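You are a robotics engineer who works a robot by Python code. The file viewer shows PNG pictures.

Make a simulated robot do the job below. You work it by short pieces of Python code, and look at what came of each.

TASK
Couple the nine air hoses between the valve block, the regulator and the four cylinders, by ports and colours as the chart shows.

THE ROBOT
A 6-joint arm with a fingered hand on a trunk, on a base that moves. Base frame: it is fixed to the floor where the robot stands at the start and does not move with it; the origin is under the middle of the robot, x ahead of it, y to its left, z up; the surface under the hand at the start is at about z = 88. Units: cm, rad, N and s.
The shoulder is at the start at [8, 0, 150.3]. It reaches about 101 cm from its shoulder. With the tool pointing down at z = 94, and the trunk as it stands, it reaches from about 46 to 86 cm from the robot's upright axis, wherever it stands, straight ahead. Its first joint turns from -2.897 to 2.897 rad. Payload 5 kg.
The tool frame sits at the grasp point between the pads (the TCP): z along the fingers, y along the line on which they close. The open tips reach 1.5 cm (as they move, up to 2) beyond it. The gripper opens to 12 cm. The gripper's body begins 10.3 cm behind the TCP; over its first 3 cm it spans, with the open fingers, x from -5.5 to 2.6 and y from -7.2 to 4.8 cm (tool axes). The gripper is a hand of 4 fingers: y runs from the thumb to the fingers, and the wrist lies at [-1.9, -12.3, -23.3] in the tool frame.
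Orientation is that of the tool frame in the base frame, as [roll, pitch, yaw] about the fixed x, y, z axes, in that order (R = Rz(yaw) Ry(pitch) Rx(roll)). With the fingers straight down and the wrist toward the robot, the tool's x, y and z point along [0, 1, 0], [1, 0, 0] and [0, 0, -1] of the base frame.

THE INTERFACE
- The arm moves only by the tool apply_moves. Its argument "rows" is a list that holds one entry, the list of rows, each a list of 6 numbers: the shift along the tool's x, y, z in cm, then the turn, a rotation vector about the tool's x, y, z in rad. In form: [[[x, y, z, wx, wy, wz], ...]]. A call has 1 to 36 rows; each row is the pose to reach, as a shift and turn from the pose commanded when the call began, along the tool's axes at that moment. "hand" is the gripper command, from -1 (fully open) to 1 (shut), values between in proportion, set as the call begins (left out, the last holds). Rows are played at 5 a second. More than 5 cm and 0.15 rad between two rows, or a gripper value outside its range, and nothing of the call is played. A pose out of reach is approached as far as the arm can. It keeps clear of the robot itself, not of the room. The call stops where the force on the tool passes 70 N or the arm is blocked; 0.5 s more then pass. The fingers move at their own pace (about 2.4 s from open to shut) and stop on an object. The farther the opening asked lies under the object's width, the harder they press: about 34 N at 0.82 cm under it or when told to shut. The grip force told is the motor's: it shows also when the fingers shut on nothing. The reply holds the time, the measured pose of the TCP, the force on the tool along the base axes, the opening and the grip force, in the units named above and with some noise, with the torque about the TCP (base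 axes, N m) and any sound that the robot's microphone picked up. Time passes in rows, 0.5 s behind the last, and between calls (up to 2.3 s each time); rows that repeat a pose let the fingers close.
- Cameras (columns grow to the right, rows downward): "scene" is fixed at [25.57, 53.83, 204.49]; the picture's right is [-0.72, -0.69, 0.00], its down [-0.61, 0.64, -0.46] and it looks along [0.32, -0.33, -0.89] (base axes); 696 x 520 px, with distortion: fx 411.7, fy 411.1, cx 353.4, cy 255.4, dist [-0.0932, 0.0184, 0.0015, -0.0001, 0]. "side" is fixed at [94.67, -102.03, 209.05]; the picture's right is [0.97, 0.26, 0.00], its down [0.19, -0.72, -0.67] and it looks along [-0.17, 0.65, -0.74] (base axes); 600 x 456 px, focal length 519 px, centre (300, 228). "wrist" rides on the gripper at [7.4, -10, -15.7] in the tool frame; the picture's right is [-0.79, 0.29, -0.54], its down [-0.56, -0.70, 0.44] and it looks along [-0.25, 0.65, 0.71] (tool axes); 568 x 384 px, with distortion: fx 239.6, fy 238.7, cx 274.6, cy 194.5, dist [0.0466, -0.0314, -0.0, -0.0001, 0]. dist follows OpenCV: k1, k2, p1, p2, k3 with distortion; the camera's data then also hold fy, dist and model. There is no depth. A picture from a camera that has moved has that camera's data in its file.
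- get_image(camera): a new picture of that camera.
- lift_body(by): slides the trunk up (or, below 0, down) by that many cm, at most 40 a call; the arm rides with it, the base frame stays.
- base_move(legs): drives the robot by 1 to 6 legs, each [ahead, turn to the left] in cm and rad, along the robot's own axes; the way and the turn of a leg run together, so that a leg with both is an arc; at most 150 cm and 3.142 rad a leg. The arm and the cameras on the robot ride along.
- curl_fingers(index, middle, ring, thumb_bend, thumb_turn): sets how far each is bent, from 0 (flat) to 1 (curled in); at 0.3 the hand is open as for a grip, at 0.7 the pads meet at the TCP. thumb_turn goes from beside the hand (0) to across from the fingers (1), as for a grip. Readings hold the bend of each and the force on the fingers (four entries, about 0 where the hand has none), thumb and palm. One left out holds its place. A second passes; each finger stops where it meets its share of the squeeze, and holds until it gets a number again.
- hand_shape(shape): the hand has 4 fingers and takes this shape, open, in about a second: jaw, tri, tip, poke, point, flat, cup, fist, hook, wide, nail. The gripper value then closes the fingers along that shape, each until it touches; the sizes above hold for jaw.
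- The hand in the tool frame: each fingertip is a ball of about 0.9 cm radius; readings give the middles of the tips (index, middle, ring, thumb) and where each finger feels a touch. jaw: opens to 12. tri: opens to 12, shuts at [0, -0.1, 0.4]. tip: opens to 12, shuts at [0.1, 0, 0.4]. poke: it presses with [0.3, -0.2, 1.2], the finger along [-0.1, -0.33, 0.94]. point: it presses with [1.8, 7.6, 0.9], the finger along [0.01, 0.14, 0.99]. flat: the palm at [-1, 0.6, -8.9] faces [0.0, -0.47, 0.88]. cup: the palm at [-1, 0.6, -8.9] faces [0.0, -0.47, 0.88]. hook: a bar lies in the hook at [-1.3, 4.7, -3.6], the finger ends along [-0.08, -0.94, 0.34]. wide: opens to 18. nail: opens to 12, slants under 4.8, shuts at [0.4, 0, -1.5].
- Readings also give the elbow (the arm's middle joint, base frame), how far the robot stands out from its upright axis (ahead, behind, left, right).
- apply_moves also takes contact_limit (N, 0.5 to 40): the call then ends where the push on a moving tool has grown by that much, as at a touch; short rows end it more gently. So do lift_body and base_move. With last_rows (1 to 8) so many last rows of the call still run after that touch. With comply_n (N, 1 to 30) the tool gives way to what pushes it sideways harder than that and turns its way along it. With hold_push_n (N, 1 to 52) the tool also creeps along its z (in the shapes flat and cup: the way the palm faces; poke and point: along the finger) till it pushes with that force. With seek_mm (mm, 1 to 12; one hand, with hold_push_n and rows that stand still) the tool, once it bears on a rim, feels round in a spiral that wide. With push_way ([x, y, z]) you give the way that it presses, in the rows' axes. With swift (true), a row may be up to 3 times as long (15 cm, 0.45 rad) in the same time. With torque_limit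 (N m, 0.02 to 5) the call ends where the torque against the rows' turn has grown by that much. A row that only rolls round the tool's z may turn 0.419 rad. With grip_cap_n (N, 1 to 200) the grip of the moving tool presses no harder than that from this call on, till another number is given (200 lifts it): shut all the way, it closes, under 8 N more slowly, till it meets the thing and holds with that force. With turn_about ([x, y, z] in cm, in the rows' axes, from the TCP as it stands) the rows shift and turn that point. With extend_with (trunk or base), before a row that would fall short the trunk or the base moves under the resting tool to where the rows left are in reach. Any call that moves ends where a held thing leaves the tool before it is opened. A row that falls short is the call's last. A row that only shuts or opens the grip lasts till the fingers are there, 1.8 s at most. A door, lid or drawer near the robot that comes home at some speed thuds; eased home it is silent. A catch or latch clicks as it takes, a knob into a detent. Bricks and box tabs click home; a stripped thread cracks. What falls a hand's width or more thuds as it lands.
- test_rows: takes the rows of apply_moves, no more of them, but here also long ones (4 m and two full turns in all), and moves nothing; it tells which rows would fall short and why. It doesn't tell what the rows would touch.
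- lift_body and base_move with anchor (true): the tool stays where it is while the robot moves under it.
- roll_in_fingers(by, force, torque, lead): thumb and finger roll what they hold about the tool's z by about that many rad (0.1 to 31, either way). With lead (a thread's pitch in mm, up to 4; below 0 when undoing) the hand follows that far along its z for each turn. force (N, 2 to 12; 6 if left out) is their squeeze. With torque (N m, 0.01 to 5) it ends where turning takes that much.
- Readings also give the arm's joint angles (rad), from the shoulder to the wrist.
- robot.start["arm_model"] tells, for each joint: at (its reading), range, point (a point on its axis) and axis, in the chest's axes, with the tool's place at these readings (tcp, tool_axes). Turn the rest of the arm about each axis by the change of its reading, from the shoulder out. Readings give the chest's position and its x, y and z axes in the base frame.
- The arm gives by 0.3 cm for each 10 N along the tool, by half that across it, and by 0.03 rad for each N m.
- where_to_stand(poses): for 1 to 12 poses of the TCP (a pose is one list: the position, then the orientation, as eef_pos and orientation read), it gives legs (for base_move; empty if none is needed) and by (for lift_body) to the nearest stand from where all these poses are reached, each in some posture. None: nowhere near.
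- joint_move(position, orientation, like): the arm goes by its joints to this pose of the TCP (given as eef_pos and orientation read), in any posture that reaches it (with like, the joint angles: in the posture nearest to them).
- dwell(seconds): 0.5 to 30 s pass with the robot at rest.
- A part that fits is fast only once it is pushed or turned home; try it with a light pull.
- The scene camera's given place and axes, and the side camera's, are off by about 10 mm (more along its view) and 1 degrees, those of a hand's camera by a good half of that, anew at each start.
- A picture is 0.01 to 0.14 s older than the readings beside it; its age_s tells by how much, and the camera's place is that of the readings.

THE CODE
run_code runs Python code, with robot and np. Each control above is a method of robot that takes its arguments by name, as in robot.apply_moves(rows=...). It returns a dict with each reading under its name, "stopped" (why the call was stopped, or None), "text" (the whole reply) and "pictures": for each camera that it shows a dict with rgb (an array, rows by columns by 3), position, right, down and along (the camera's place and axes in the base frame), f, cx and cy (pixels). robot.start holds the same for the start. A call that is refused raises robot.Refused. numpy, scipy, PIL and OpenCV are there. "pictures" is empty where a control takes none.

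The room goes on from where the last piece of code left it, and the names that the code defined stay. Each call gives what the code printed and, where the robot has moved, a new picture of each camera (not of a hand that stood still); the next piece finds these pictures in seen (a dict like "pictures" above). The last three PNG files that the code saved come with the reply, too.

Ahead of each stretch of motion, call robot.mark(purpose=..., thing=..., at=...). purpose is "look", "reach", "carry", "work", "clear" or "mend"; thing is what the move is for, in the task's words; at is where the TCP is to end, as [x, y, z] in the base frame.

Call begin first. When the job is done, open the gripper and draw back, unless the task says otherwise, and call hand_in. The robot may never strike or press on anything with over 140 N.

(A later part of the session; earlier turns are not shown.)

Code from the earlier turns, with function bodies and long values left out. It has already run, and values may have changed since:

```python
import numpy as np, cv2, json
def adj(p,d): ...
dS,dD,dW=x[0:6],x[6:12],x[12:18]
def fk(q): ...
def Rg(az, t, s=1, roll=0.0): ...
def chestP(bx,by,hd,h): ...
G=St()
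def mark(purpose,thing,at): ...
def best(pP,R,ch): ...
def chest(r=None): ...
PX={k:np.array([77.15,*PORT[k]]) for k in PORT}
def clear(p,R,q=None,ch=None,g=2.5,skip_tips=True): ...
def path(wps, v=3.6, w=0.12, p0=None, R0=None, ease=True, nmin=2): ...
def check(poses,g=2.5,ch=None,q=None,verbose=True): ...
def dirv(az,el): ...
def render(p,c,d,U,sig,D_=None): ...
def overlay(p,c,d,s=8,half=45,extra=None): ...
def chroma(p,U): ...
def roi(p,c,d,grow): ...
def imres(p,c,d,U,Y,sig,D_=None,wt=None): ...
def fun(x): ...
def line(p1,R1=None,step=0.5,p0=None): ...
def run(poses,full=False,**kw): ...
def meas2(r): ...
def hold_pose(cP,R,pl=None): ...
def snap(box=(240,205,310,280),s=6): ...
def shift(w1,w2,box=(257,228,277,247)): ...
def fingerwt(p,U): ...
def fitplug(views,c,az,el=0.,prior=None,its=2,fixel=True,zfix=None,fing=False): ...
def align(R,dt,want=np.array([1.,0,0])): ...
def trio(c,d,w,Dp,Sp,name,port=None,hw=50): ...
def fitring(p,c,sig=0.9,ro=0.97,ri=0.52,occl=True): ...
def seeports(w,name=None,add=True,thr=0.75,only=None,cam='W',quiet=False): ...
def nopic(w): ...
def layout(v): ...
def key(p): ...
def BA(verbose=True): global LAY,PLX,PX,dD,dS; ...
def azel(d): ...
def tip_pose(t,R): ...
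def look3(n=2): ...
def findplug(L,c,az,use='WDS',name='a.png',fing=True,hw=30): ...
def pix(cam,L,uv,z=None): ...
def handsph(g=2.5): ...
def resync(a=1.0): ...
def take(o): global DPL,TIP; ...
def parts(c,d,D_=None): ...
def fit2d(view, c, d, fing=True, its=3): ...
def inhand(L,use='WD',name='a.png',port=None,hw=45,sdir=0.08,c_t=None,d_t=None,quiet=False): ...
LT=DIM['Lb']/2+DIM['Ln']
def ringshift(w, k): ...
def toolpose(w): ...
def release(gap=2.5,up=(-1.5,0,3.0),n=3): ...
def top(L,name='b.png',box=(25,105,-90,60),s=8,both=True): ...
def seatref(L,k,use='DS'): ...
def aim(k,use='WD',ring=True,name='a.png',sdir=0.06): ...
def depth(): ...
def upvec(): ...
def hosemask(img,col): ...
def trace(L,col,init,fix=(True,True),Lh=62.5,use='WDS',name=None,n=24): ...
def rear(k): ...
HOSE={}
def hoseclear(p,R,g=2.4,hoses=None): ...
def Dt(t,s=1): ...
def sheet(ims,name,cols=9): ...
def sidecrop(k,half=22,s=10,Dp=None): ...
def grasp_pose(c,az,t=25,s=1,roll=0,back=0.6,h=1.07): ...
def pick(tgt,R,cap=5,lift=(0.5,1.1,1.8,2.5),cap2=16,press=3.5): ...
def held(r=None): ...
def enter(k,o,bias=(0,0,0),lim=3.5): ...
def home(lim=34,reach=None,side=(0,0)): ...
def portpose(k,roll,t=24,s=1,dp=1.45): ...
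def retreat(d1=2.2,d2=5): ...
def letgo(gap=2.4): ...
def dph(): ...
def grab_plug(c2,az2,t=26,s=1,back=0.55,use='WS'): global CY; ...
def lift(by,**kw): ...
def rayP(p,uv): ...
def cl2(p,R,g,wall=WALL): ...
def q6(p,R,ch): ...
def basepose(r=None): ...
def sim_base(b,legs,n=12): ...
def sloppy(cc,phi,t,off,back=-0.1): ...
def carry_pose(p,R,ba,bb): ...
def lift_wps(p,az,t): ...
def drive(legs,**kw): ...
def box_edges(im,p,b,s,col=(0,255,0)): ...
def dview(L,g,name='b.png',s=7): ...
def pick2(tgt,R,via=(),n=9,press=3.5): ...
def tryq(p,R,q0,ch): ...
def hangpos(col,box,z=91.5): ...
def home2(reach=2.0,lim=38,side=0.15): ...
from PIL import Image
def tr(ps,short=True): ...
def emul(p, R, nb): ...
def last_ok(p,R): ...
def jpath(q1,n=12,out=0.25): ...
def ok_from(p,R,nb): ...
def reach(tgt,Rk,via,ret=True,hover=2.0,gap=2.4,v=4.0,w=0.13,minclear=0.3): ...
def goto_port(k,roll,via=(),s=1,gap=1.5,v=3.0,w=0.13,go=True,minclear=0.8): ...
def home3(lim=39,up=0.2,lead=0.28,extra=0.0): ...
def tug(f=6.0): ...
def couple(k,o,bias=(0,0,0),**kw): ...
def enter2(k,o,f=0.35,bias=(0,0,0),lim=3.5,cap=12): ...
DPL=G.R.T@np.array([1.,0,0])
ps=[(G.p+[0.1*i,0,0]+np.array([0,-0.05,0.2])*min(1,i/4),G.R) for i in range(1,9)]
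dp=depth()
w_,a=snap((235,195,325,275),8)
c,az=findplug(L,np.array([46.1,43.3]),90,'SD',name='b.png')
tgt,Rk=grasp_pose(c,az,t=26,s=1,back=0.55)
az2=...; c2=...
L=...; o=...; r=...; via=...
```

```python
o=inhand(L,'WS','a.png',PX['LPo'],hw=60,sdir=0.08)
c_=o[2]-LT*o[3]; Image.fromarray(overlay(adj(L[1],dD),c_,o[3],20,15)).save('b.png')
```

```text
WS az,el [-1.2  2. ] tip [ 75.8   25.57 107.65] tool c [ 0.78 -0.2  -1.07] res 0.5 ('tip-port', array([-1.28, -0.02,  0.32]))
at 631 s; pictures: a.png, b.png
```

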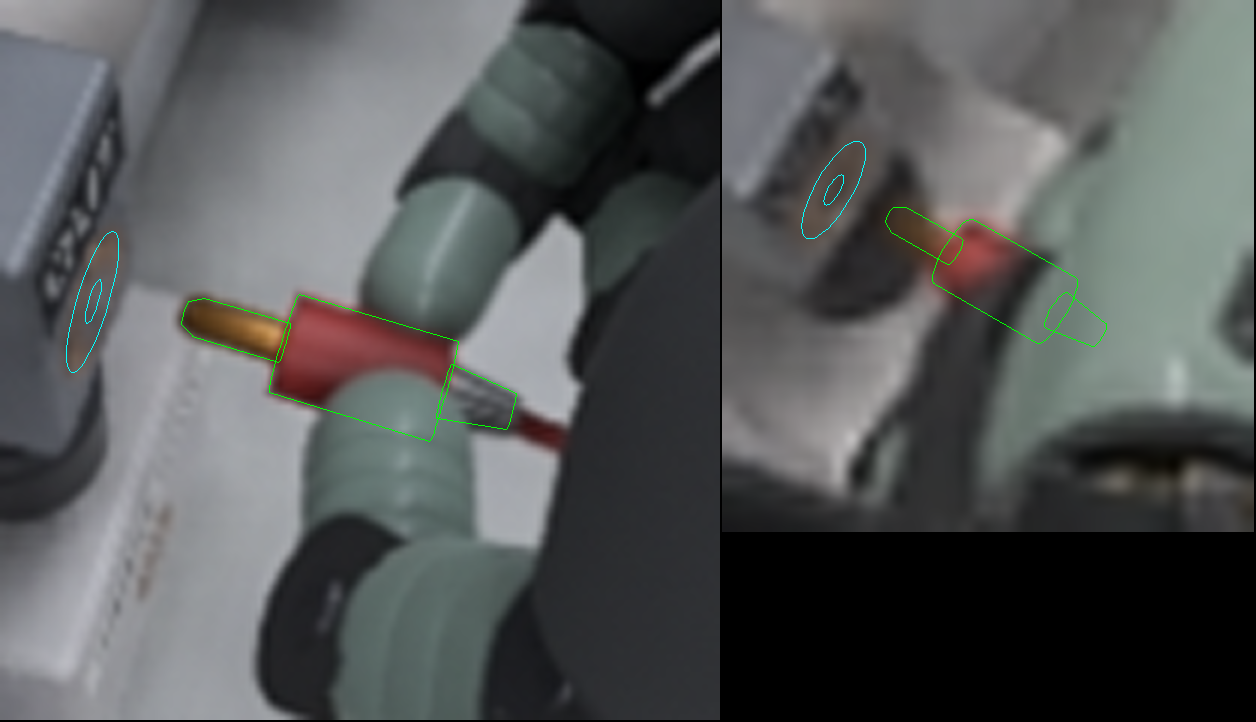

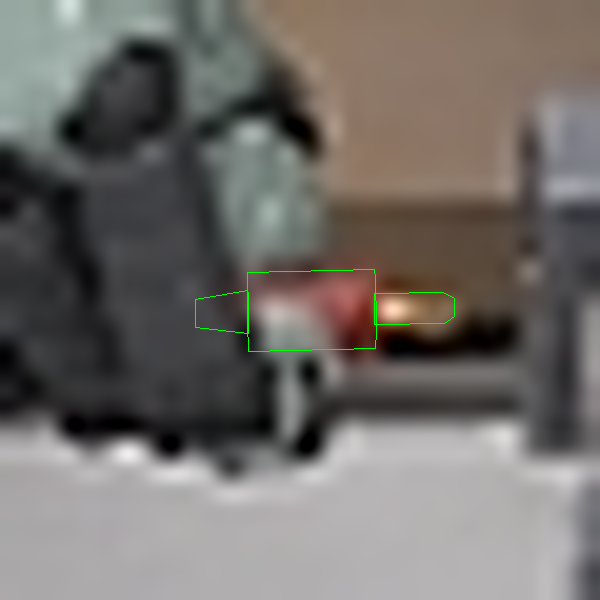

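```python
ok=couple('LPo',o,bias=(0,0.0,0.12),up=0.22,lead=0.22,extra=-0.1); print(ok)
```

```text
TIP [ 2.96 -0.29  0.03] DPL [ 0.89 -0.04  0.45] t 26.7
t 633.1 stop stopped in row 10: the force on the tool changed by as much as was asked; the commanded pose now lies on the row's line, as far along as the tool got P [ 74.76  25.72 106.  ] dp [ 0.    0.16 -0.13] dR [ 0.   -0.01 -0.01] F [-1.5  0.1  0.5] gap 0.53 gf 17.3 q [-1.286, 0.607, 0.0, 1.447, -0.689, -1.831, 1.918]
   > touch: [[0.41, 0.47, -1.19], -, -, [0.46, -0.73, -1.16]]
   > joints allow a turn about the tool's z of: [0.349, -4.189]
   > stopped in row 10: the force on the tool changed by as much as was asked; the commanded pose now lies on the row's line, as far along as the tool got
   finger forces [13.4, 0.0, 0.1, 0.1, 14.5, 0.0]
   depth 0.42
   depth 0.42
t 636.1 stop None P [ 76.14  25.74 106.19] dp [-1.22 -0.01 -0.18] dR [-0.   -0.   -0.01] F [-25.7  -1.9  -3.8] gap 0.41 gf 34.2 q [-1.278, 0.66, 0.0, 1.353, -0.684, -1.808, 1.932]
   > touch: [[0.41, 0.5, -0.77], -, -, [0.16, -0.67, -1.05]]
   > joints allow a turn about the tool's z of: [0.698, -4.712]
   > heard: snap
   depth 1.81
   finger forces [33.2, 0.1, 0.0, 0.0, 29.0, 0.0] [0.44, 1.1, -1.35] [-0.1, -1.4, -1.73] side up,y -3.6 3.2
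SNAP True
t 636.8 stop None P [ 75.92  25.91 106.2 ] dp [ 0.33  0.21 -0.09] dR [ 0.   -0.01 -0.  ] F [ 5.8  0.3 -1.1] gap 0.32 gf 33.8 q [-1.281, 0.637, 0.0, 1.401, -0.688, -1.819, 1.922]
   > touch: [[0.47, 0.56, -0.86], -, -, [0.49, -0.73, -1.1]]
   > joints allow a turn about the tool's z of: [0.524, -4.363]
   depth 1.58
pull 5.8
True
at 637 s; pictures: scene, wrist, side, tmp.png
```

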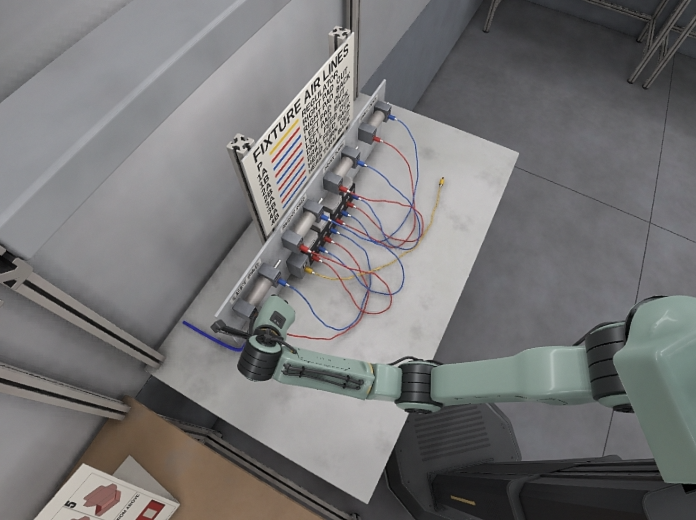

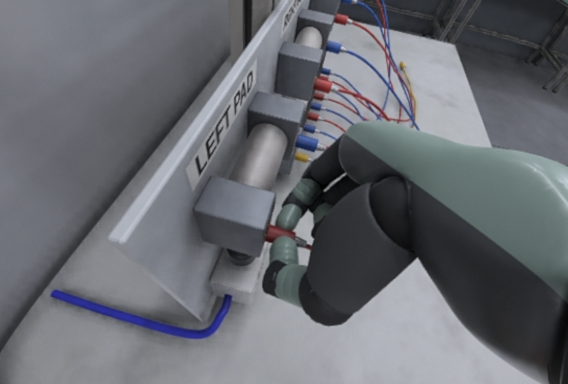

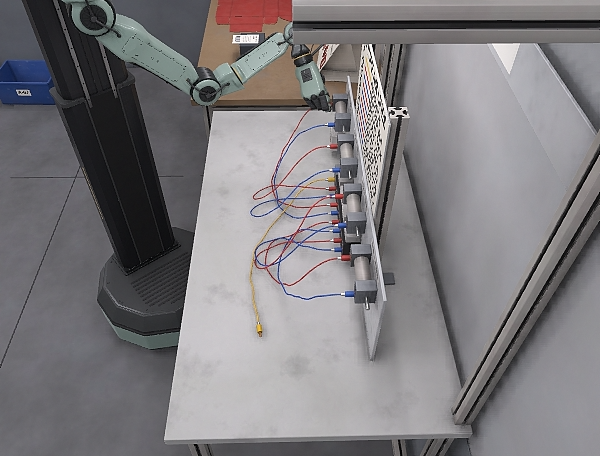

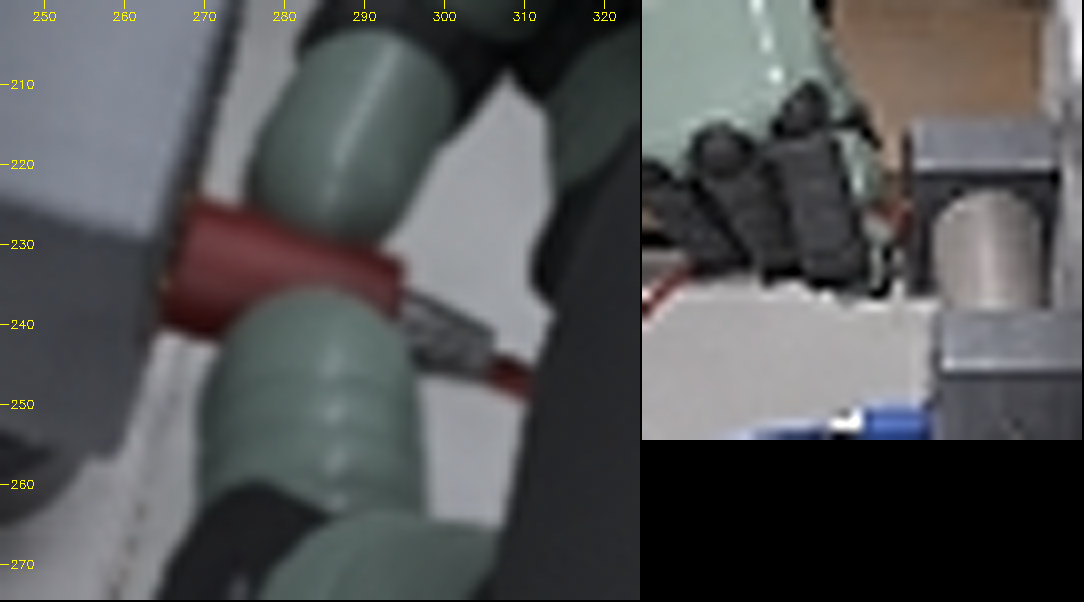

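```python
L=look3(); c,az=findplug(L,np.array([53.5,-51]),-82,'SD',name='b.png'); b=basepose(); print(b)
HOSE.clear()
HOSE['DFb']=np.array([(74,-53,107),(68,-51,103),(63.2,-47.3,97),(59.6,-40,90.7),(58.5,-32,88.8)],float)
HOSE['DFo']=np.array([(74,-42,107),(68,-42.5,103.5),(63.2,-42.7,97),(58.5,-37.5,91.4),(55,-29,88.8)],float)
HOSE['HTb']=np.array([(74,-30.6,107),(66,-31,103),(58,-33,95),(53,-30,90),(51,-25,88.8)],float)
HOSE['HTo']=np.array([(74,-19.4,107),(66,-23,103),(58,-30,95),(53,-31,90),(51,-27,88.8)],float)
for nb in [(b[0],b[1],b[2]),(b[0]+5*np.cos(b[2]),b[1]+5*np.sin(b[2]),b[2]),(b[0]+10*np.cos(b[2]),b[1]+10*np.sin(b[2]),b[2])]:
  print(np.round(nb,1))
  for h in (146,140,134,128,122):
    ch=chestP(nb[0],nb[1],nb[2],h)
    print('  ',h,' '.join(q6(*grasp_pose(c,a_,t=26),ch) for a_ in (-80,-70,-60,-50)),'| REG',' '.join(q6(*portpose('REG',ro,t=28,dp=3.0),ch) for ro in (-10,-20,-28,-35)))
for a_ in (-80,-70,-60,-50): print(a_,hoseclear(*grasp_pose(c,a_,t=26)))
```

```text
S [ 53.39 -50.78] -79.1 | D [ 53.38 -50.86] -81.2 | all [ 53.38 -50.85] -80.8
[ 3.83 20.52 -0.9 ]
[ 3.8 20.5 -0.9]
   146    -        -        -        -     | REG 0.85/1.49 0.60/1.49    -        -    
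   140    -        -        -     0.57/1.15 | REG 1.06/1.60 0.90/1.60 0.73/1.60 0.50/1.61
   134    -        -     0.59/1.36 0.84/1.32 | REG 1.21/1.69 1.08/1.68 0.96/1.67 0.84/1.67
   128    -     0.47/1.51 0.80/1.50 0.99/1.45 | REG 1.32/1.78 1.21/1.75 1.12/1.73 1.03/1.72
   122    -     0.68/1.65 0.93/1.61 1.09/1.56 | REG 1.39/1.85 1.30/1.81 1.23/1.77 1.16/1.75
[ 6.9 16.6 -0.9]
   146    -        -     0.46/1.19 0.75/1.15 | REG 0.92/1.57 0.68/1.58 0.21/1.54    -    
   140    -     0.54/1.42 0.82/1.38 0.99/1.31 | REG 1.12/1.68 0.96/1.68 0.79/1.69 0.59/1.70
   134 0.47/1.59 0.81/1.58 1.01/1.52 1.16/1.44 | REG 1.26/1.77 1.13/1.76 1.01/1.75 0.89/1.76
   128 0.73/1.74 0.97/1.70 1.15/1.63 1.28/1.56 | REG 1.36/1.85 1.25/1.82 1.16/1.81 1.07/1.79
   122 0.87/1.85 1.07/1.80 1.23/1.73 1.36/1.66 | REG 1.43/1.92 1.34/1.88 1.27/1.85 1.19/1.82
[10.  12.7 -0.9]
   146    -     0.72/1.42 0.93/1.36 1.07/1.26 | REG 0.96/1.64 0.72/1.66 0.36/1.64    -    
   140 0.75/1.63 0.97/1.58 1.13/1.49 1.26/1.40 | REG 1.15/1.75 0.98/1.76 0.81/1.77 0.62/1.77
   134 0.96/1.77 1.14/1.70 1.28/1.62 1.40/1.52 | REG 1.29/1.84 1.15/1.84 1.03/1.83 0.90/1.83
   128 1.10/1.88 1.26/1.81 1.39/1.73 1.50/1.64 | REG 1.39/1.92 1.28/1.90 1.18/1.88 1.08/1.87
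   122 1.19/1.97 1.34/1.90 1.47/1.83 1.58/1.75 | REG 1.46/1.99 1.36/1.95 1.28/1.92 1.21/1.90
-80 [(1.1, 'HTb', 'wrist', [66.0, -31.0, 103.0]), (1.8, 'DFo', 'wrist', [69.0, -42.0, 104.0]), (2.7, 'DFb', 'tbase', [62.0, -45.0, 95.0])]
-70 [(1.3, 'HTb', 'wrist', [65.0, -31.0, 102.0]), (3.3, 'DFb', 'tMCP', [61.0, -44.0, 94.0]), (4.1, 'DFo', 'flange', [63.0, -43.0, 97.0])]
-60 [(2.5, 'HTb', 'wrist', [64.0, -32.0, 101.0]), (3.5, 'DFb', 'tMCP', [61.0, -44.0, 93.0]), (4.2, 'DFo', 'cam', [67.0, -43.0, 102.0])]
-50 [(3.9, 'DFb', 'tMCP', [61.0, -43.0, 93.0]), (4.4, 'HTb', 'wrist', [62.0, -32.0, 100.0]), (4.8, 'DFo', 'cam', [66.0, -43.0, 101.0])]
at 637 s; pictures: b.png
```

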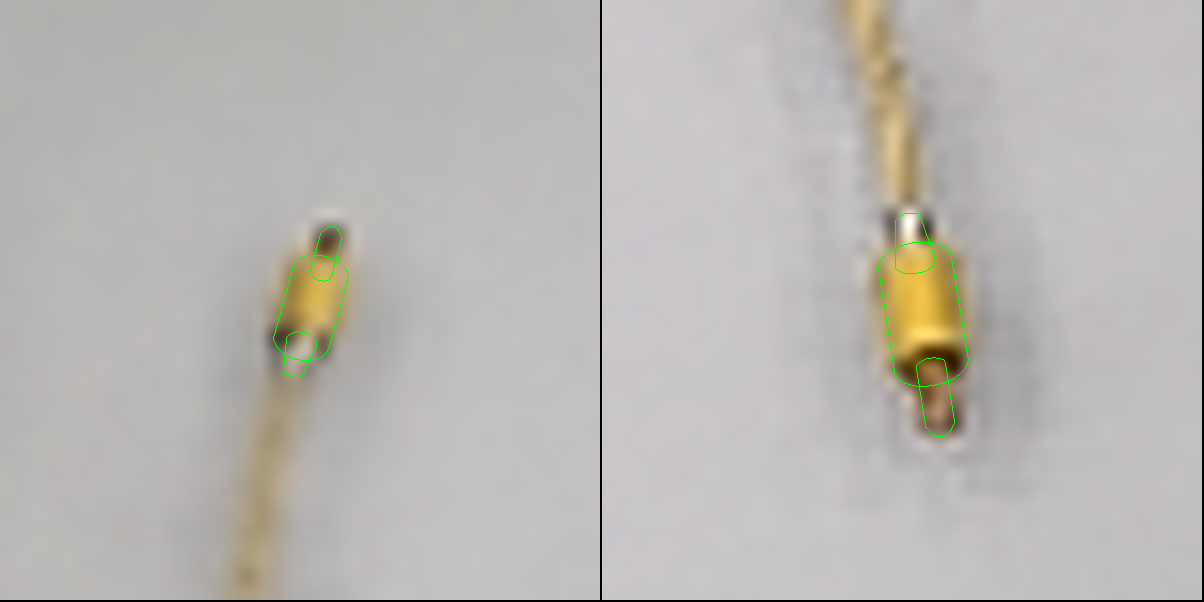

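```python
for h in (131,):
  ch=chestP(b[0],b[1],b[2],h); print('h',h)
  for p in ([48,-42,102],[45,-28,110],[45,-10,101],[46,5,98],[46,20,97],[44,33,96],[42,42,96],[54,38,96]):
    s=''
    for az_ in (-60,-40,-20,0,30,60,90,110):
        bq=best(np.array(p,float),Rg(az_,30,1,-5),ch)
        s+=' %4d:'%az_+('      --       ' if bq is None else '%5.2f/%4.2f/%4.2f'%(bq[0][1],bq[0][2],-bq[0][4]))
    print(p,s)
```

```text
h 131
[48, -42, 102]   -60: 0.70/1.53/1.84  -40: 0.59/1.75/1.69  -20: 0.53/1.87/1.57    0: 0.52/1.87/1.52   30: 0.63/1.67/1.55   60: 0.83/1.26/1.69   90: 1.25/0.38/1.76  110:      --       
[45, -28, 110]   -60:      --         -40:      --         -20: 0.50/2.31/1.99    0: 0.49/2.35/1.96   30: 0.54/2.21/1.93   60: 0.67/1.90/1.98   90:      --         110:      --       
[45, -10, 101]   -60:      --         -40:      --         -20: 0.14/2.50/1.99    0:      --          30:      --          60: 0.22/2.37/1.92   90:      --         110:      --       
[46, 5, 98]   -60:      --         -40:      --         -20:      --           0:      --          30:      --          60:      --          90: 0.13/2.37/1.98  110:      --       
[46, 20, 97]   -60:      --         -40:      --         -20:      --           0:      --          30:      --          60:      --          90:      --         110: 0.08/2.40/1.94
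[44, 33, 96]   -60:      --         -40:      --         -20:      --           0:      --          30:      --          60:      --          90:      --         110:-0.04/2.50/1.74
[42, 42, 96]   -60:      --         -40:      --         -20:      --           0:      --          30:      --          60:-0.03/2.48/1.80   90:-0.10/2.56/1.58  110:-0.04/2.49/1.63
[54, 38, 96]   -60:      --         -40:      --         -20:      --           0:      --          30: 0.23/2.14/1.91   60: 0.09/2.34/1.64   90: 0.10/2.33/1.56  110: 0.19/2.21/1.64
at 637 s; pictures: none, as the robot has not moved
```

```python
for h in (147,152):
  ch=chestP(b[0],b[1],b[2],h); print('h',h)
  for p in ([52,-49,109],[46,-28,108],[45,-10,101],[46,5,98],[46,20,97],[44,33,96],[42,42,96],[54,38,96]):
    s=''
    for az_ in (-60,-40,-20,0,30,60,90,110):
        bq=best(np.array(p,float),Rg(az_,30,1,-5),ch)
        s+=' %4d:'%az_+('      --       ' if bq is None else '%5.2f/%4.2f/%4.2f'%(bq[0][1],bq[0][2],-bq[0][4]))
    print(p,s)
```

```text
h 147
[52, -49, 109]   -60: 0.81/1.02/1.56  -40: 0.66/1.32/1.39  -20: 0.58/1.45/1.24    0: 0.58/1.46/1.16   30: 0.72/1.21/1.21   60: 1.13/0.38/1.28   90:      --         110:      --       
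[46, -28, 108]   -60: 0.37/1.79/1.93  -40: 0.24/1.99/1.71  -20: 0.15/2.12/1.52    0: 0.12/2.16/1.40   30: 0.21/2.03/1.47   60: 0.40/1.73/1.69   90: 0.64/1.32/1.93  110:      --       
[45, -10, 101]   -60:      --         -40:-0.01/2.07/1.89  -20:-0.16/2.23/1.60    0:-0.26/2.32/1.30   30:-0.24/2.30/1.21   60:-0.04/2.12/1.54   90: 0.19/1.83/1.86  110:      --       
[46, 5, 98]   -60:      --         -40:      --         -20:-0.15/2.12/1.89    0:-0.31/2.26/1.56   30:-0.45/2.35/1.06   60:-0.34/2.28/1.23   90:-0.10/2.08/1.64  110: 0.06/1.91/1.87
[46, 20, 97]   -60:      --         -40:      --         -20:      --           0:-0.15/2.09/1.92   30:-0.38/2.28/1.41   60:-0.47/2.34/0.98   90:-0.31/2.23/1.31  110:-0.15/2.09/1.60
[44, 33, 96]   -60:      --         -40:      --         -20:      --           0:      --          30:-0.19/2.10/1.71   60:-0.39/2.26/1.18   90:-0.38/2.25/1.02  110:-0.26/2.16/1.29
[42, 42, 96]   -60:      --         -40:      --         -20:      --           0:      --          30:-0.02/1.94/1.85   60:-0.24/2.15/1.38   90:-0.33/2.21/1.01  110:-0.26/2.16/1.12
[54, 38, 96]   -60:      --         -40:      --         -20:      --           0: 0.29/1.53/1.98   30: 0.06/1.85/1.61   60:-0.11/2.03/1.18   90:-0.10/2.02/1.06  110: 0.00/1.91/1.23
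h 152
[52, -49, 109]   -60: 0.80/0.91/1.47  -40: 0.63/1.22/1.29  -20: 0.55/1.37/1.12    0: 0.54/1.37/1.04   30: 0.69/1.11/1.11   60:      --          90:      --         110:      --       
[46, -28, 108]   -60: 0.32/1.70/1.85  -40: 0.18/1.90/1.61  -20: 0.08/2.03/1.39    0: 0.05/2.07/1.25   30: 0.15/1.94/1.34   60: 0.36/1.65/1.60   90: 0.61/1.23/1.85  110: 0.80/0.88/1.98
[45, -10, 101]   -60:      --         -40:-0.05/1.96/1.80  -20:-0.20/2.11/1.49    0:-0.30/2.19/1.16   30:-0.28/2.18/1.06   60:-0.08/2.00/1.42   90: 0.16/1.72/1.77  110: 0.31/1.51/1.96
[46, 5, 98]   -60:      --         -40:      --         -20:-0.17/2.00/1.79    0:-0.33/2.13/1.45   30:-0.47/2.22/0.91   60:-0.37/2.15/1.09   90:-0.13/1.96/1.54  110: 0.03/1.79/1.78
[46, 20, 97]   -60:      --         -40:      --         -20:      --           0:-0.17/1.97/1.82   30:-0.40/2.15/1.29   60:-0.49/2.20/0.83   90:-0.33/2.10/1.19  110:-0.17/1.97/1.49
[44, 33, 96]   -60:      --         -40:      --         -20:      --           0:      --          30:-0.21/1.97/1.62   60:-0.40/2.12/1.05   90:-0.40/2.11/0.88  110:-0.28/2.03/1.17
[42, 42, 96]   -60:      --         -40:      --         -20:      --           0:      --          30:-0.04/1.81/1.76   60:-0.26/2.02/1.27   90:-0.34/2.08/0.86  110:-0.27/2.03/0.98
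[54, 38, 96]   -60:      --         -40:      --         -20:      --           0: 0.28/1.40/1.89   30: 0.04/1.72/1.51   60:-0.13/1.90/1.05   90:-0.12/1.89/0.91  110:-0.02/1.78/1.11
at 637 s; pictures: none, as the robot has not moved
```

```python
r=letgo(); resync(1.0)
THING='yellow hose (P to REGULATOR)'
AZH=-59
cc=c-0.5*dirv(np.radians(az),0)
tgt,Rk=grasp_pose(cc,AZH,t=26,s=1,back=0.0)
ch=chestP(b[0],b[1],b[2],129); bq=best(tgt,Rk,ch); print(bq, clear(tgt+[0,0,1],Rk,bq[0],ch), (fk(bq[0])[2]@ch[1].T+ch[0]).round(0))
via=[(np.array([62,12,115.]),Rg(-5,28,1,0)),(np.array([53,-25,113.]),Rg(-28,27,1,0))]
r=reach(tgt,Rk,via,ret=True,v=4.5,hover=19.3,gap=2.6)
if r is not None:
    r=lift(-17); print(chest()[0])
    L=look3(); c2,az2=findplug(L,c,az,'W')
    for k in ['LPo','LPb']: seatref(L,k,'D')
    top(L,'b.png')
```

```text
t 637.9 stop None P [ 75.81  25.78 106.23] dp [ 0.02  0.07 -0.06] dR [-0.   -0.   -0.01] F [0.7 0.1 0.7] gap 2.37 gf 0.1 q [-1.281, 0.639, 0.0, 1.395, -0.686, -1.819, 1.922]
   > mean force: [1.0, -0.47, 1.23]
   > joints allow a turn about the tool's z of: [0.524, -4.363]
(array([-0.13,  0.91,  0.78, -0.74, -1.47,  1.97]), 'elbow', array([ 33., -10., 107.])) (1.3, 'tIP', 'table') [[  9.  14. 140.]
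 [  9.  14. 129.]
 [ 34. -10. 107.]
 [ 42. -18. 105.]
 [ 58. -34. 107.]
 [ 56. -38. 102.]]
rows 22 ikerr 2.62 clear (2.0, 'iDIP', 'cylLP', 0) maxdq 0.23 qmin [-1.31  0.31  0.83 -0.9  -2.01  1.31] qmax [-0.13  0.92  2.22 -0.66 -1.52  1.93]
would fall short: row 4, 5, 6, 7, 8, 9, 10 (row 4: joint 5 at its end (1 is at the shoulder); short by 4.2 cm and 0.017 rad; another posture of the arm reaches the last pose; with extend_with the robo
NOT MOVED
at 638 s; pictures: scene, wrist, side
```

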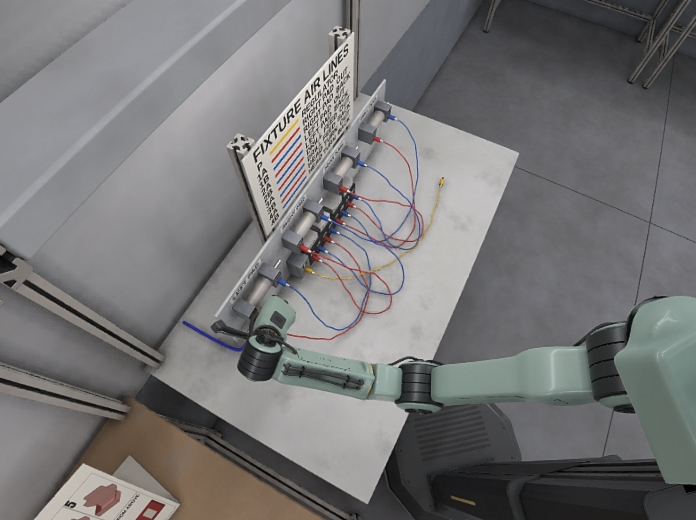

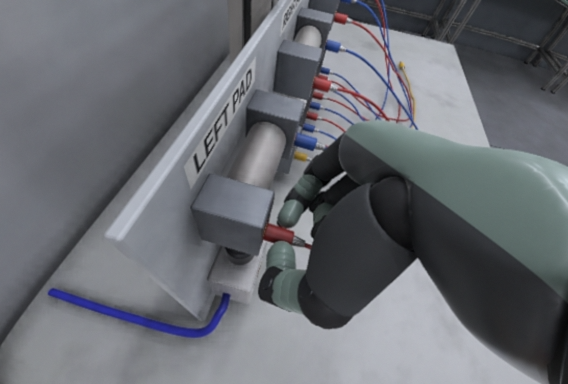

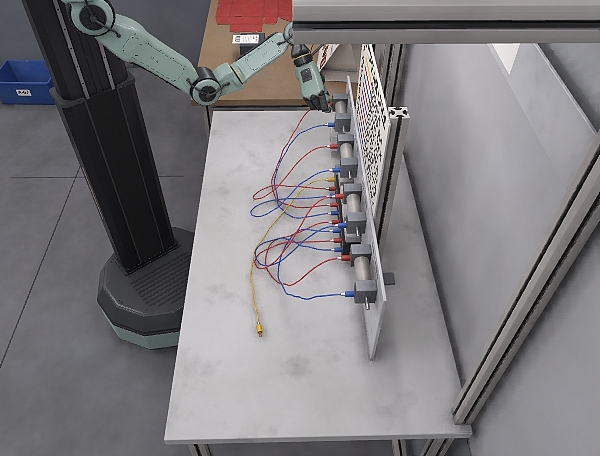

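```python
p0=G.p.copy(); u=upvec()
via=[(p0+u*1.6+[-1.0,0,0],G.R),(p0+u*3.2+[-4.5,-0.5,0.6],Rg(8,28,1,2)),(np.array([60,11,112.]),Rg(12,30,1,-4)),(np.array([51,-22,111.]),Rg(-20,28,1,-3))]
r=reach(tgt,Rk,via,ret=False,v=4.5,hover=19.3,gap=2.6)
if r is not None:
    r=lift(-17); print(chest()[0])
    L=look3(); c2,az2=findplug(L,c,az,'W')
    for k in ['LPo','LPb']: seatref(L,k,'D')
    top(L,'b.png')
```

```text
rows 23 ikerr 0.01 clear (2.0, 'iDIP', 'cylLP', 0) maxdq 0.24 qmin [-1.3   0.13  0.83 -0.78 -1.87  1.23] qmax [-0.13  0.92  2.34 -0.62 -1.52  1.93]
every row is in reach
t 643.2 stop None P [ 53.77 -50.65 106.58] dp [ 0.32 -0.06 -0.3 ] dR [-0.  0.  0.] F [ 0.8 -0.5 -0.5] gap 2.75 gf 0.0 q [-0.127, 0.923, 0.0, 0.82, -0.735, -1.506, 1.934]
   > joints allow a turn about the tool's z of: [0.349, -3.316]
t 645.8 stop None P [ 53.77 -50.54  89.72] dp [ 0.33  0.06 -0.15] dR [-0. -0.  0.] F [-0.8  0.1  0.3] gap 2.75 gf 0.0 q [-0.129, 0.923, 0.0, 0.82, -0.737, -1.506, 1.934]
[  3.73  20.48 129.09]
W [ 53.47 -50.78] -80.4 | all [ 53.47 -50.78] -80.4
LPo D [-0.03  0.02  0.03] | 
LPb D [ 0.01 -0.05 -0.06] |
at 646 s; pictures: scene, wrist, side, a.png, b.png
```

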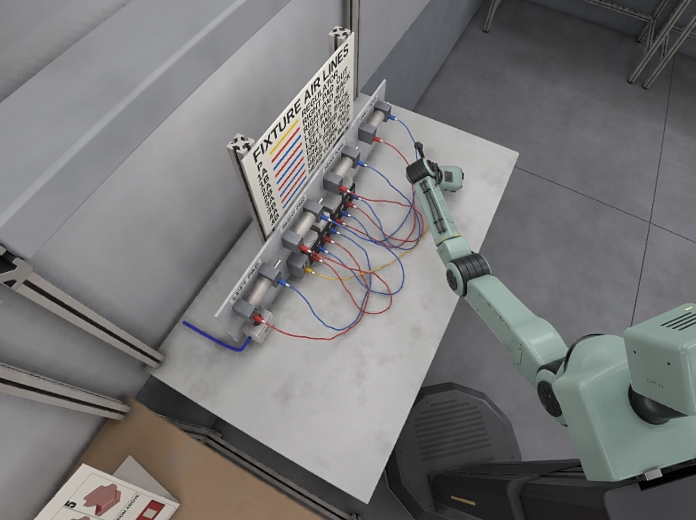

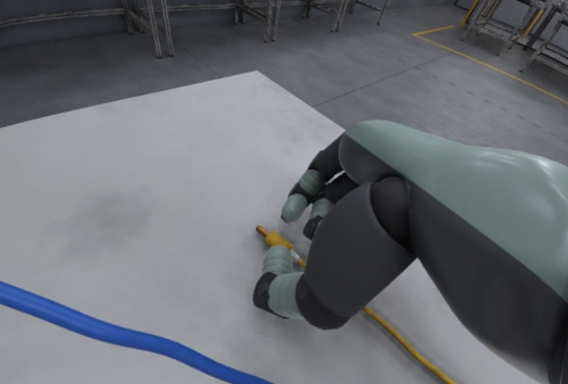

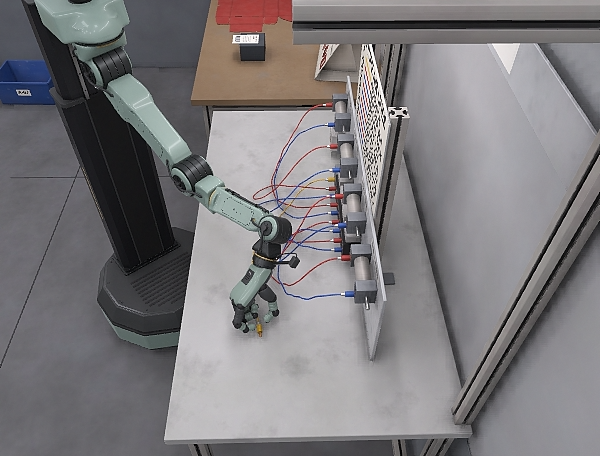

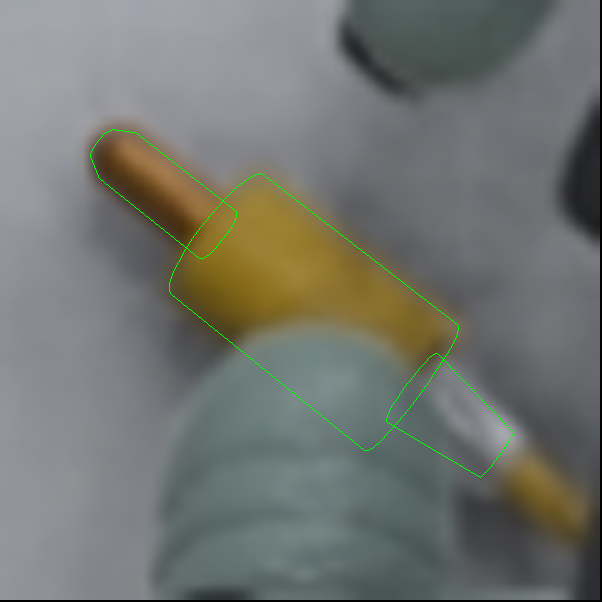

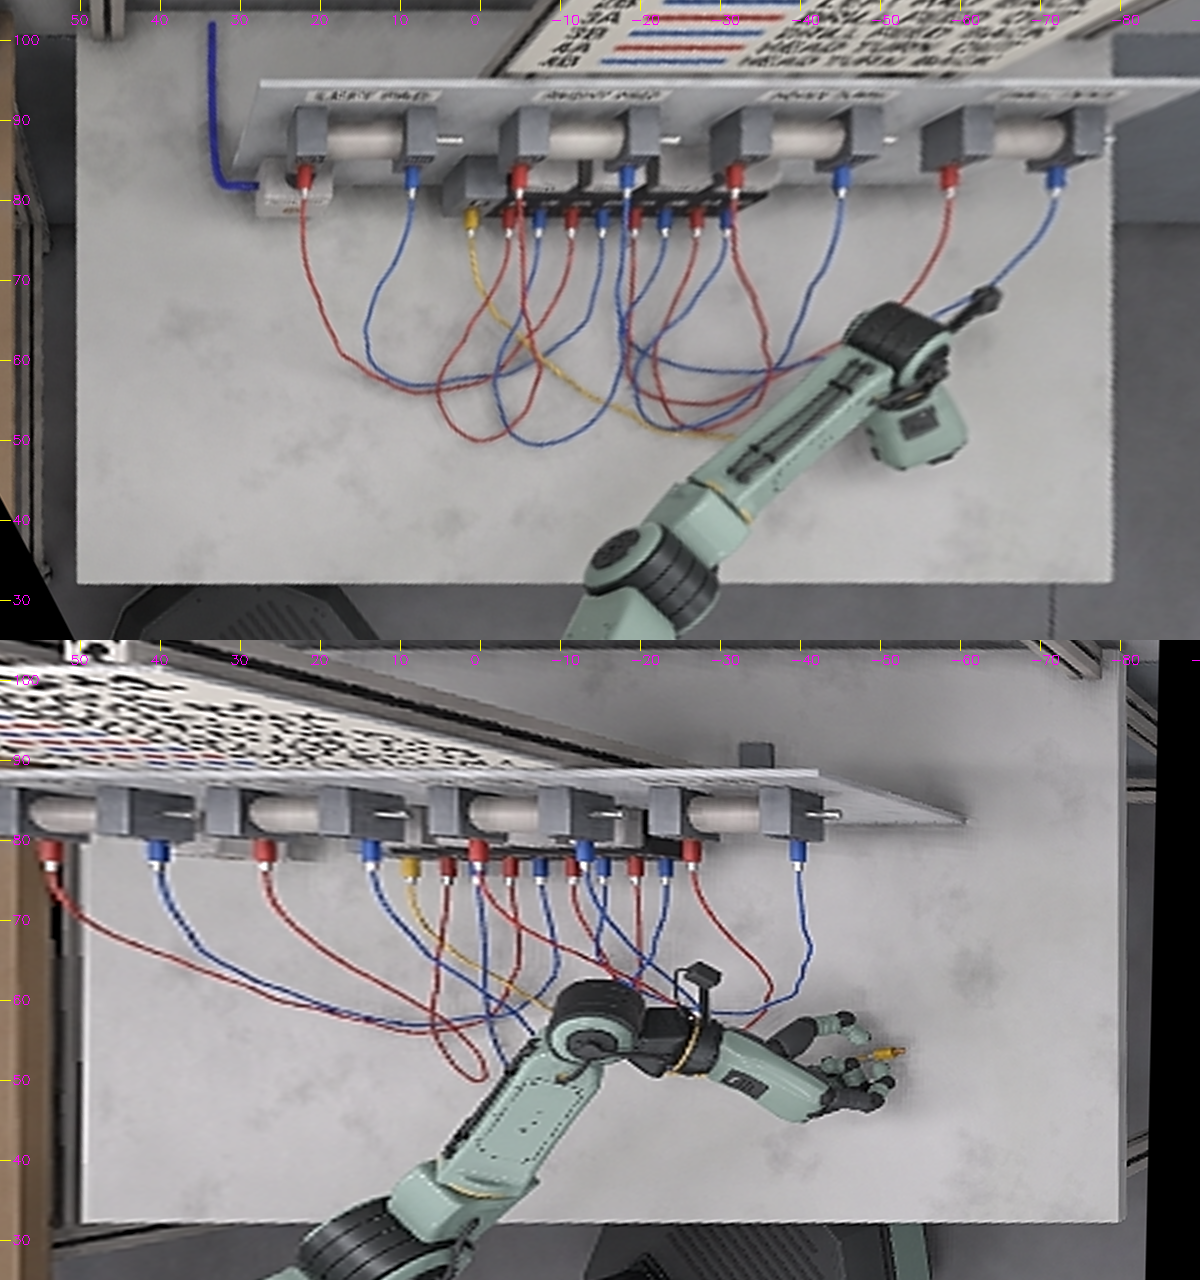

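```python
cc=c2-0.36*dirv(np.radians(az2),0)
L,o=grab_plug(cc,-61,use='WD',back=0.0)
```

```text
t 647.0 stop None P [ 53.45 -50.88  87.47] dp [ 0.17 -0.16 -0.36] dR [-0.   -0.    0.01] F [0.5 0.2 0.5] gap 2.75 gf 0.0 q [-0.127, 0.942, 0.0, 0.721, -0.747, -1.468, 2.011]
   > joints allow a turn about the tool's z of: [0.175, -3.316]
t 648.1 stop None P [ 53.53 -50.68  87.58] dp [0. 0. 0.] dR [0. 0. 0.] F [0.3 0.4 4. ] gap 2.65 gf 0.0 q [-0.129, 0.942, 0.0, 0.721, -0.744, -1.466, 2.012]
   > mean force: [0.2, 1.04, 4.18]
   > touch: [-, -, -, [-0.31, -2.42, -0.69]]
   > joints allow a turn about the tool's z of: [0.175, -3.316]
   tips [ 51.5  -51.52  89.07  55.37 -49.05  89.2 ]
t 650.3 stop None P [ 53.53 -50.81  87.42] dp [0. 0. 0.] dR [0. 0. 0.] F [-0.  -1.1  4.4] gap 0.91 gf 5.0 q [-0.129, 0.944, 0.0, 0.714, -0.747, -1.464, 2.016]
   > mean force: [0.29, 0.22, 3.45]
   > touch: [[0.26, 0.77, -1.11], -, -, [-0.06, -1.1, -1.36]]
   > joints allow a turn about the tool's z of: [0.175, -3.316]
t 651.6 stop None P [ 53.46 -50.76  89.64] dp [-0.07  0.05 -0.28] dR [0.   0.   0.01] F [ 0.2  0.3 -0.2] gap 0.72 gf 7.1 q [-0.129, 0.942, 0.0, 0.784, -0.742, -1.517, 1.967]
   > touch: [[0.53, 0.6, -1.18], -, -, [0.08, -0.89, -1.51]]
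   > joints allow a turn about the tool's z of: [0.349, -3.316]
   finger forces [5.8, 0.0, 0.1, 0.0, 5.7, 0.1] tips [0.49, 1.09, -1.42] [0.35, -1.51, -1.65]
WD az,el [-65.2   0.4] tip [ 54.67 -52.88  90.88] tool c [ 0.42 -0.17 -1.1 ] res 0.9 
TIP [ 2.61  0.02 -0.06] DPL [0.9  0.08 0.43] t 25.5
at 652 s; pictures: scene, wrist, side, a.png
```

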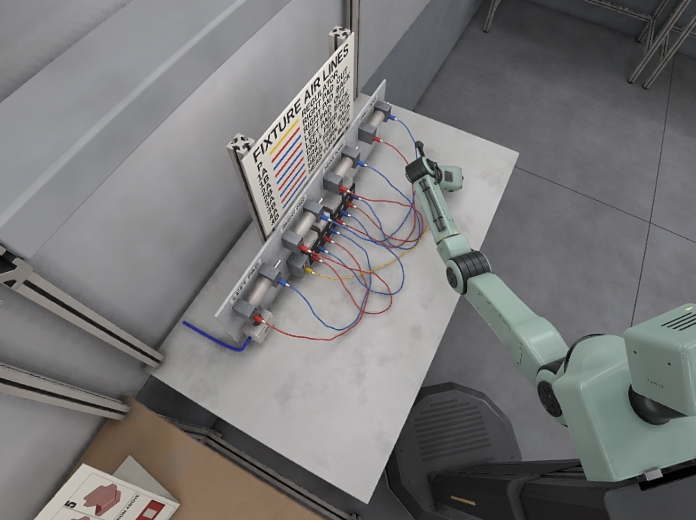

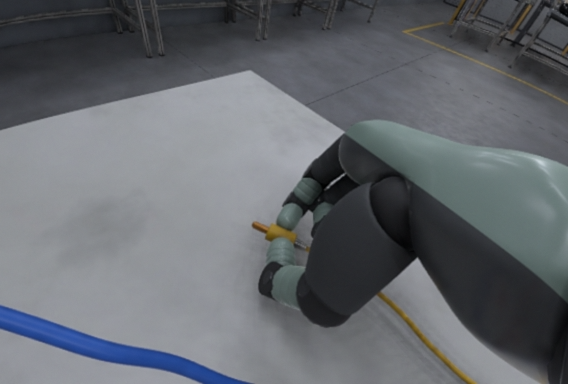

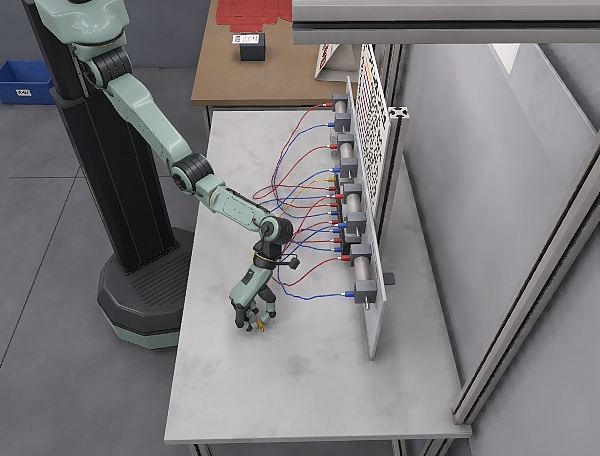

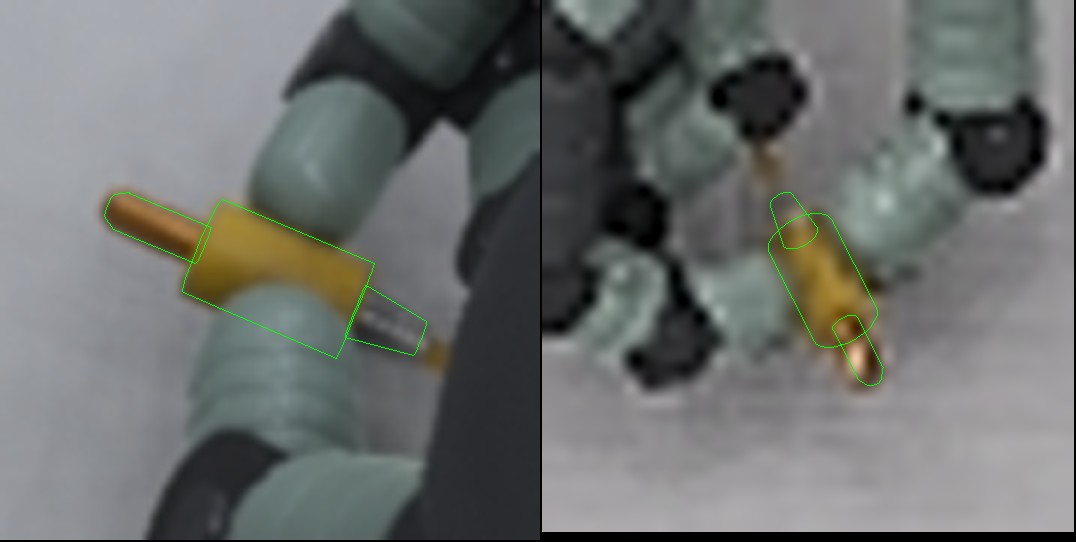

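```python
mark('carry',THING,PX['REG']-[1,0,0])
ps=path([(np.array([50,-46,92.]),Rg(-52,28,1,0)),(np.array([46,-41,93.]),Rg(-40,30,1,-2))],v=2.6); e,wst,qs=check(ps,1); t=tr(ps); print(t)
if t.startswith('every'):
    r=run(ps); r=lift(19); print(held(),chest()[0])
    L=look3(); top(L,'b.png')
```

```text
rows 7 ikerr 0.01 clear (2.8, 'tIP', 'table', 0) maxdq 0.2 qmin [-0.13  0.46  0.78 -0.74 -1.63  1.41] qmax [-0.1   0.94  1.76 -0.62 -1.52  1.97]
every row is in reach
t 653.5 stop None P [ 45.92 -40.92  92.88] dp [-0.08  0.08 -0.12] dR [ 0.   -0.01 -0.01] F [-0.7 -0.1 -0.3] gap 0.63 gf 6.8 q [-0.099, 0.456, 0.0, 1.766, -0.618, -1.609, 1.417]
   > touch: [[0.52, 0.45, -1.27], -, -, [0.21, -0.95, -1.53]]
   > joints allow a turn about the tool's z of: [0.698, -3.491]
t 656.4 stop None P [ 45.93 -40.81 111.97] dp [-0.07  0.19 -0.07] dR [ 0.   -0.01 -0.01] F [-0.2  0.3 -0.2] gap 0.62 gf 7.4 q [-0.099, 0.457, 0.0, 1.766, -0.618, -1.611, 1.417]
   > touch: [[0.46, 0.4, -1.25], -, -, [0.22, -0.94, -1.4]]
True [  3.74  20.52 148.13]
at 656 s; pictures: scene, wrist, side, b.png
```

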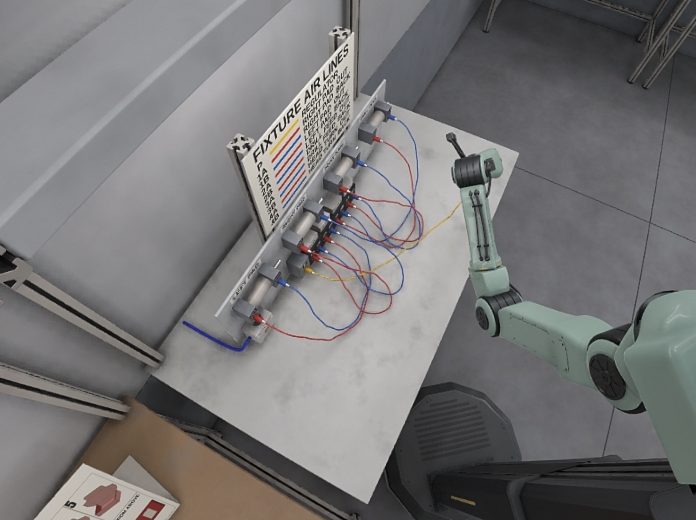

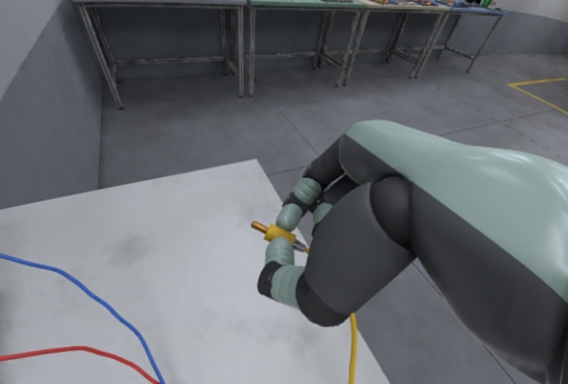

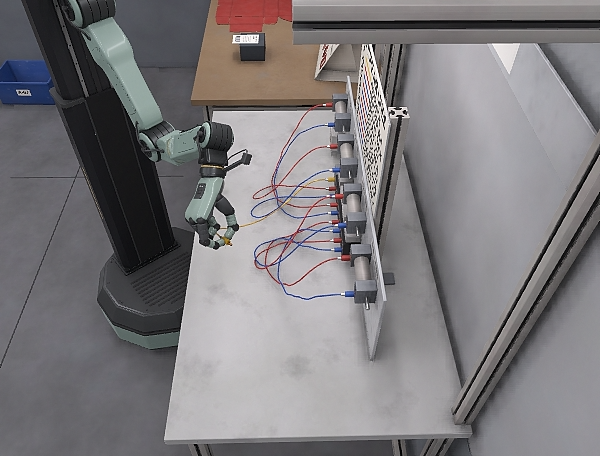

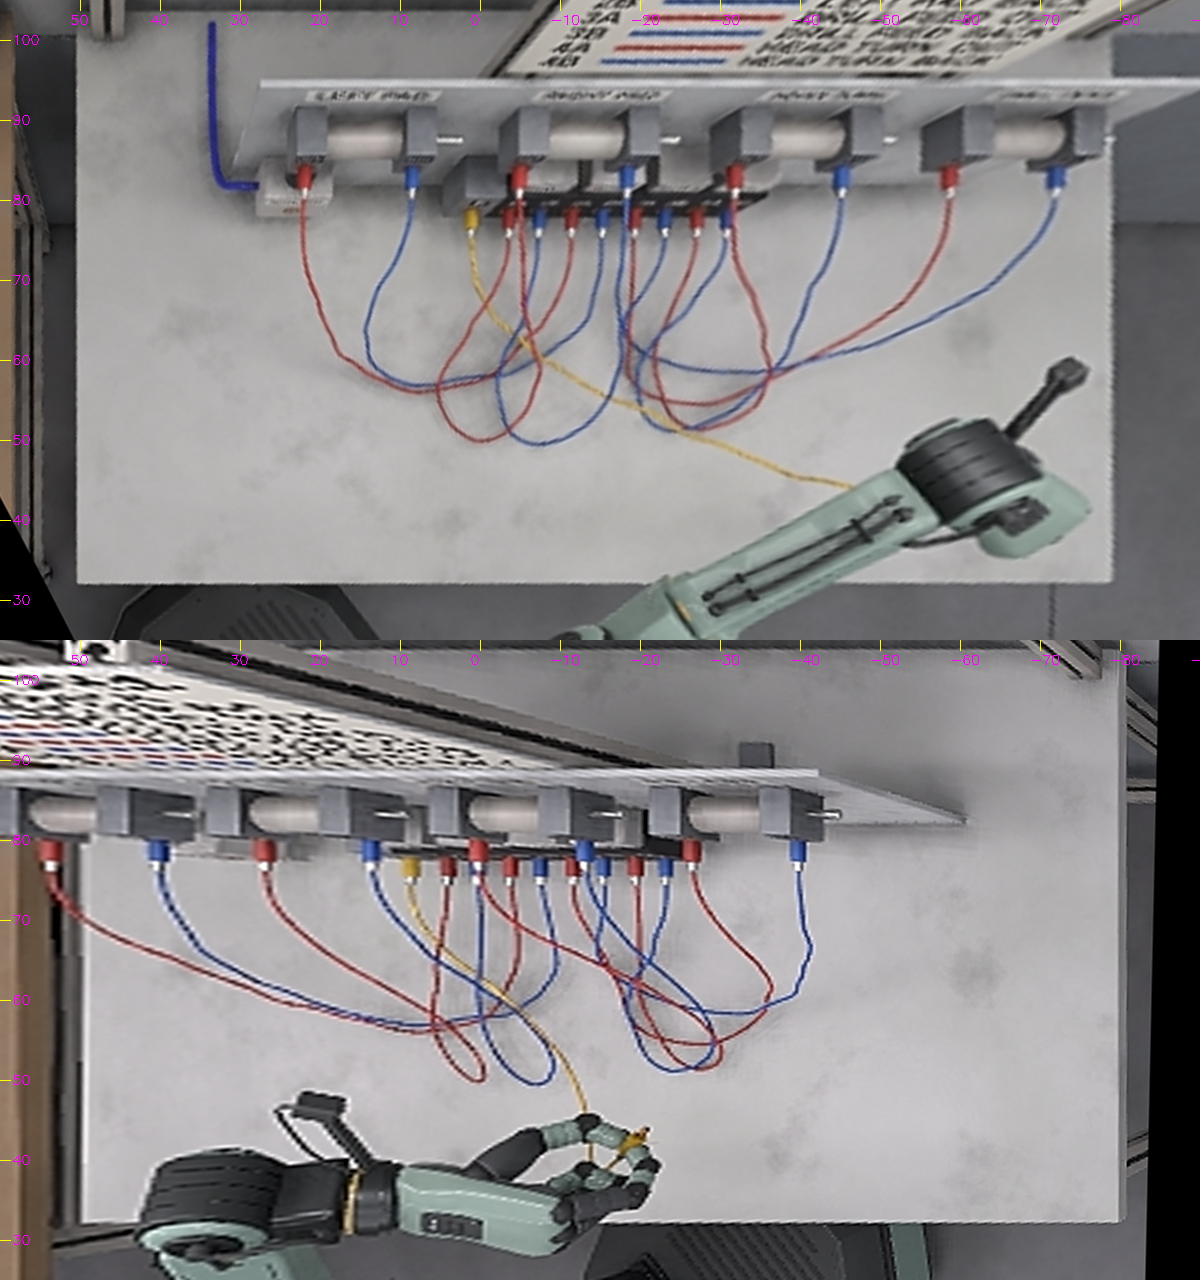

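```python
wp=[(np.array([39,-30,104.]),Rg(-25,32,1,-4)),(np.array([41,-14,98.]),Rg(-24,30,1,-4)),(np.array([46,4,97.]),Rg(-14,29,1,-4)),(np.array([46,18,96.]),Rg(3,29,1,-5))]
ps=path(wp,v=3.0); e,wst,qs=check(ps,1); t=tr(ps); print(t)
if t.startswith('every'):
    r=run(ps); print(held())
    L=look3(); top(L,'b.png')
```

```text
rows 24 ikerr 0.02 clear (8.4, 'tIP', 'table', 22) maxdq 0.1 qmin [-1.53 -0.25  1.77 -0.9  -1.8   1.26] qmax [-0.05  0.46  2.18 -0.46 -1.34  2.03]
every row is in reach
t 661.6 stop None P [46.01 18.3  96.08] dp [0.01 0.3  0.08] dR [ 0.   -0.01 -0.01] F [-0.7 -0.4 -0.9] gap 0.49 gf 7.5 q [-1.534, -0.199, 0.0, 2.087, -0.906, -1.81, 2.044]
   > touch: [[0.54, 0.38, -1.23], -, -, [0.27, -0.91, -1.41]]
   > joints allow a turn about the tool's z of: [0.349, -1.396]
True
at 662 s; pictures: scene, wrist, side, b.png
```

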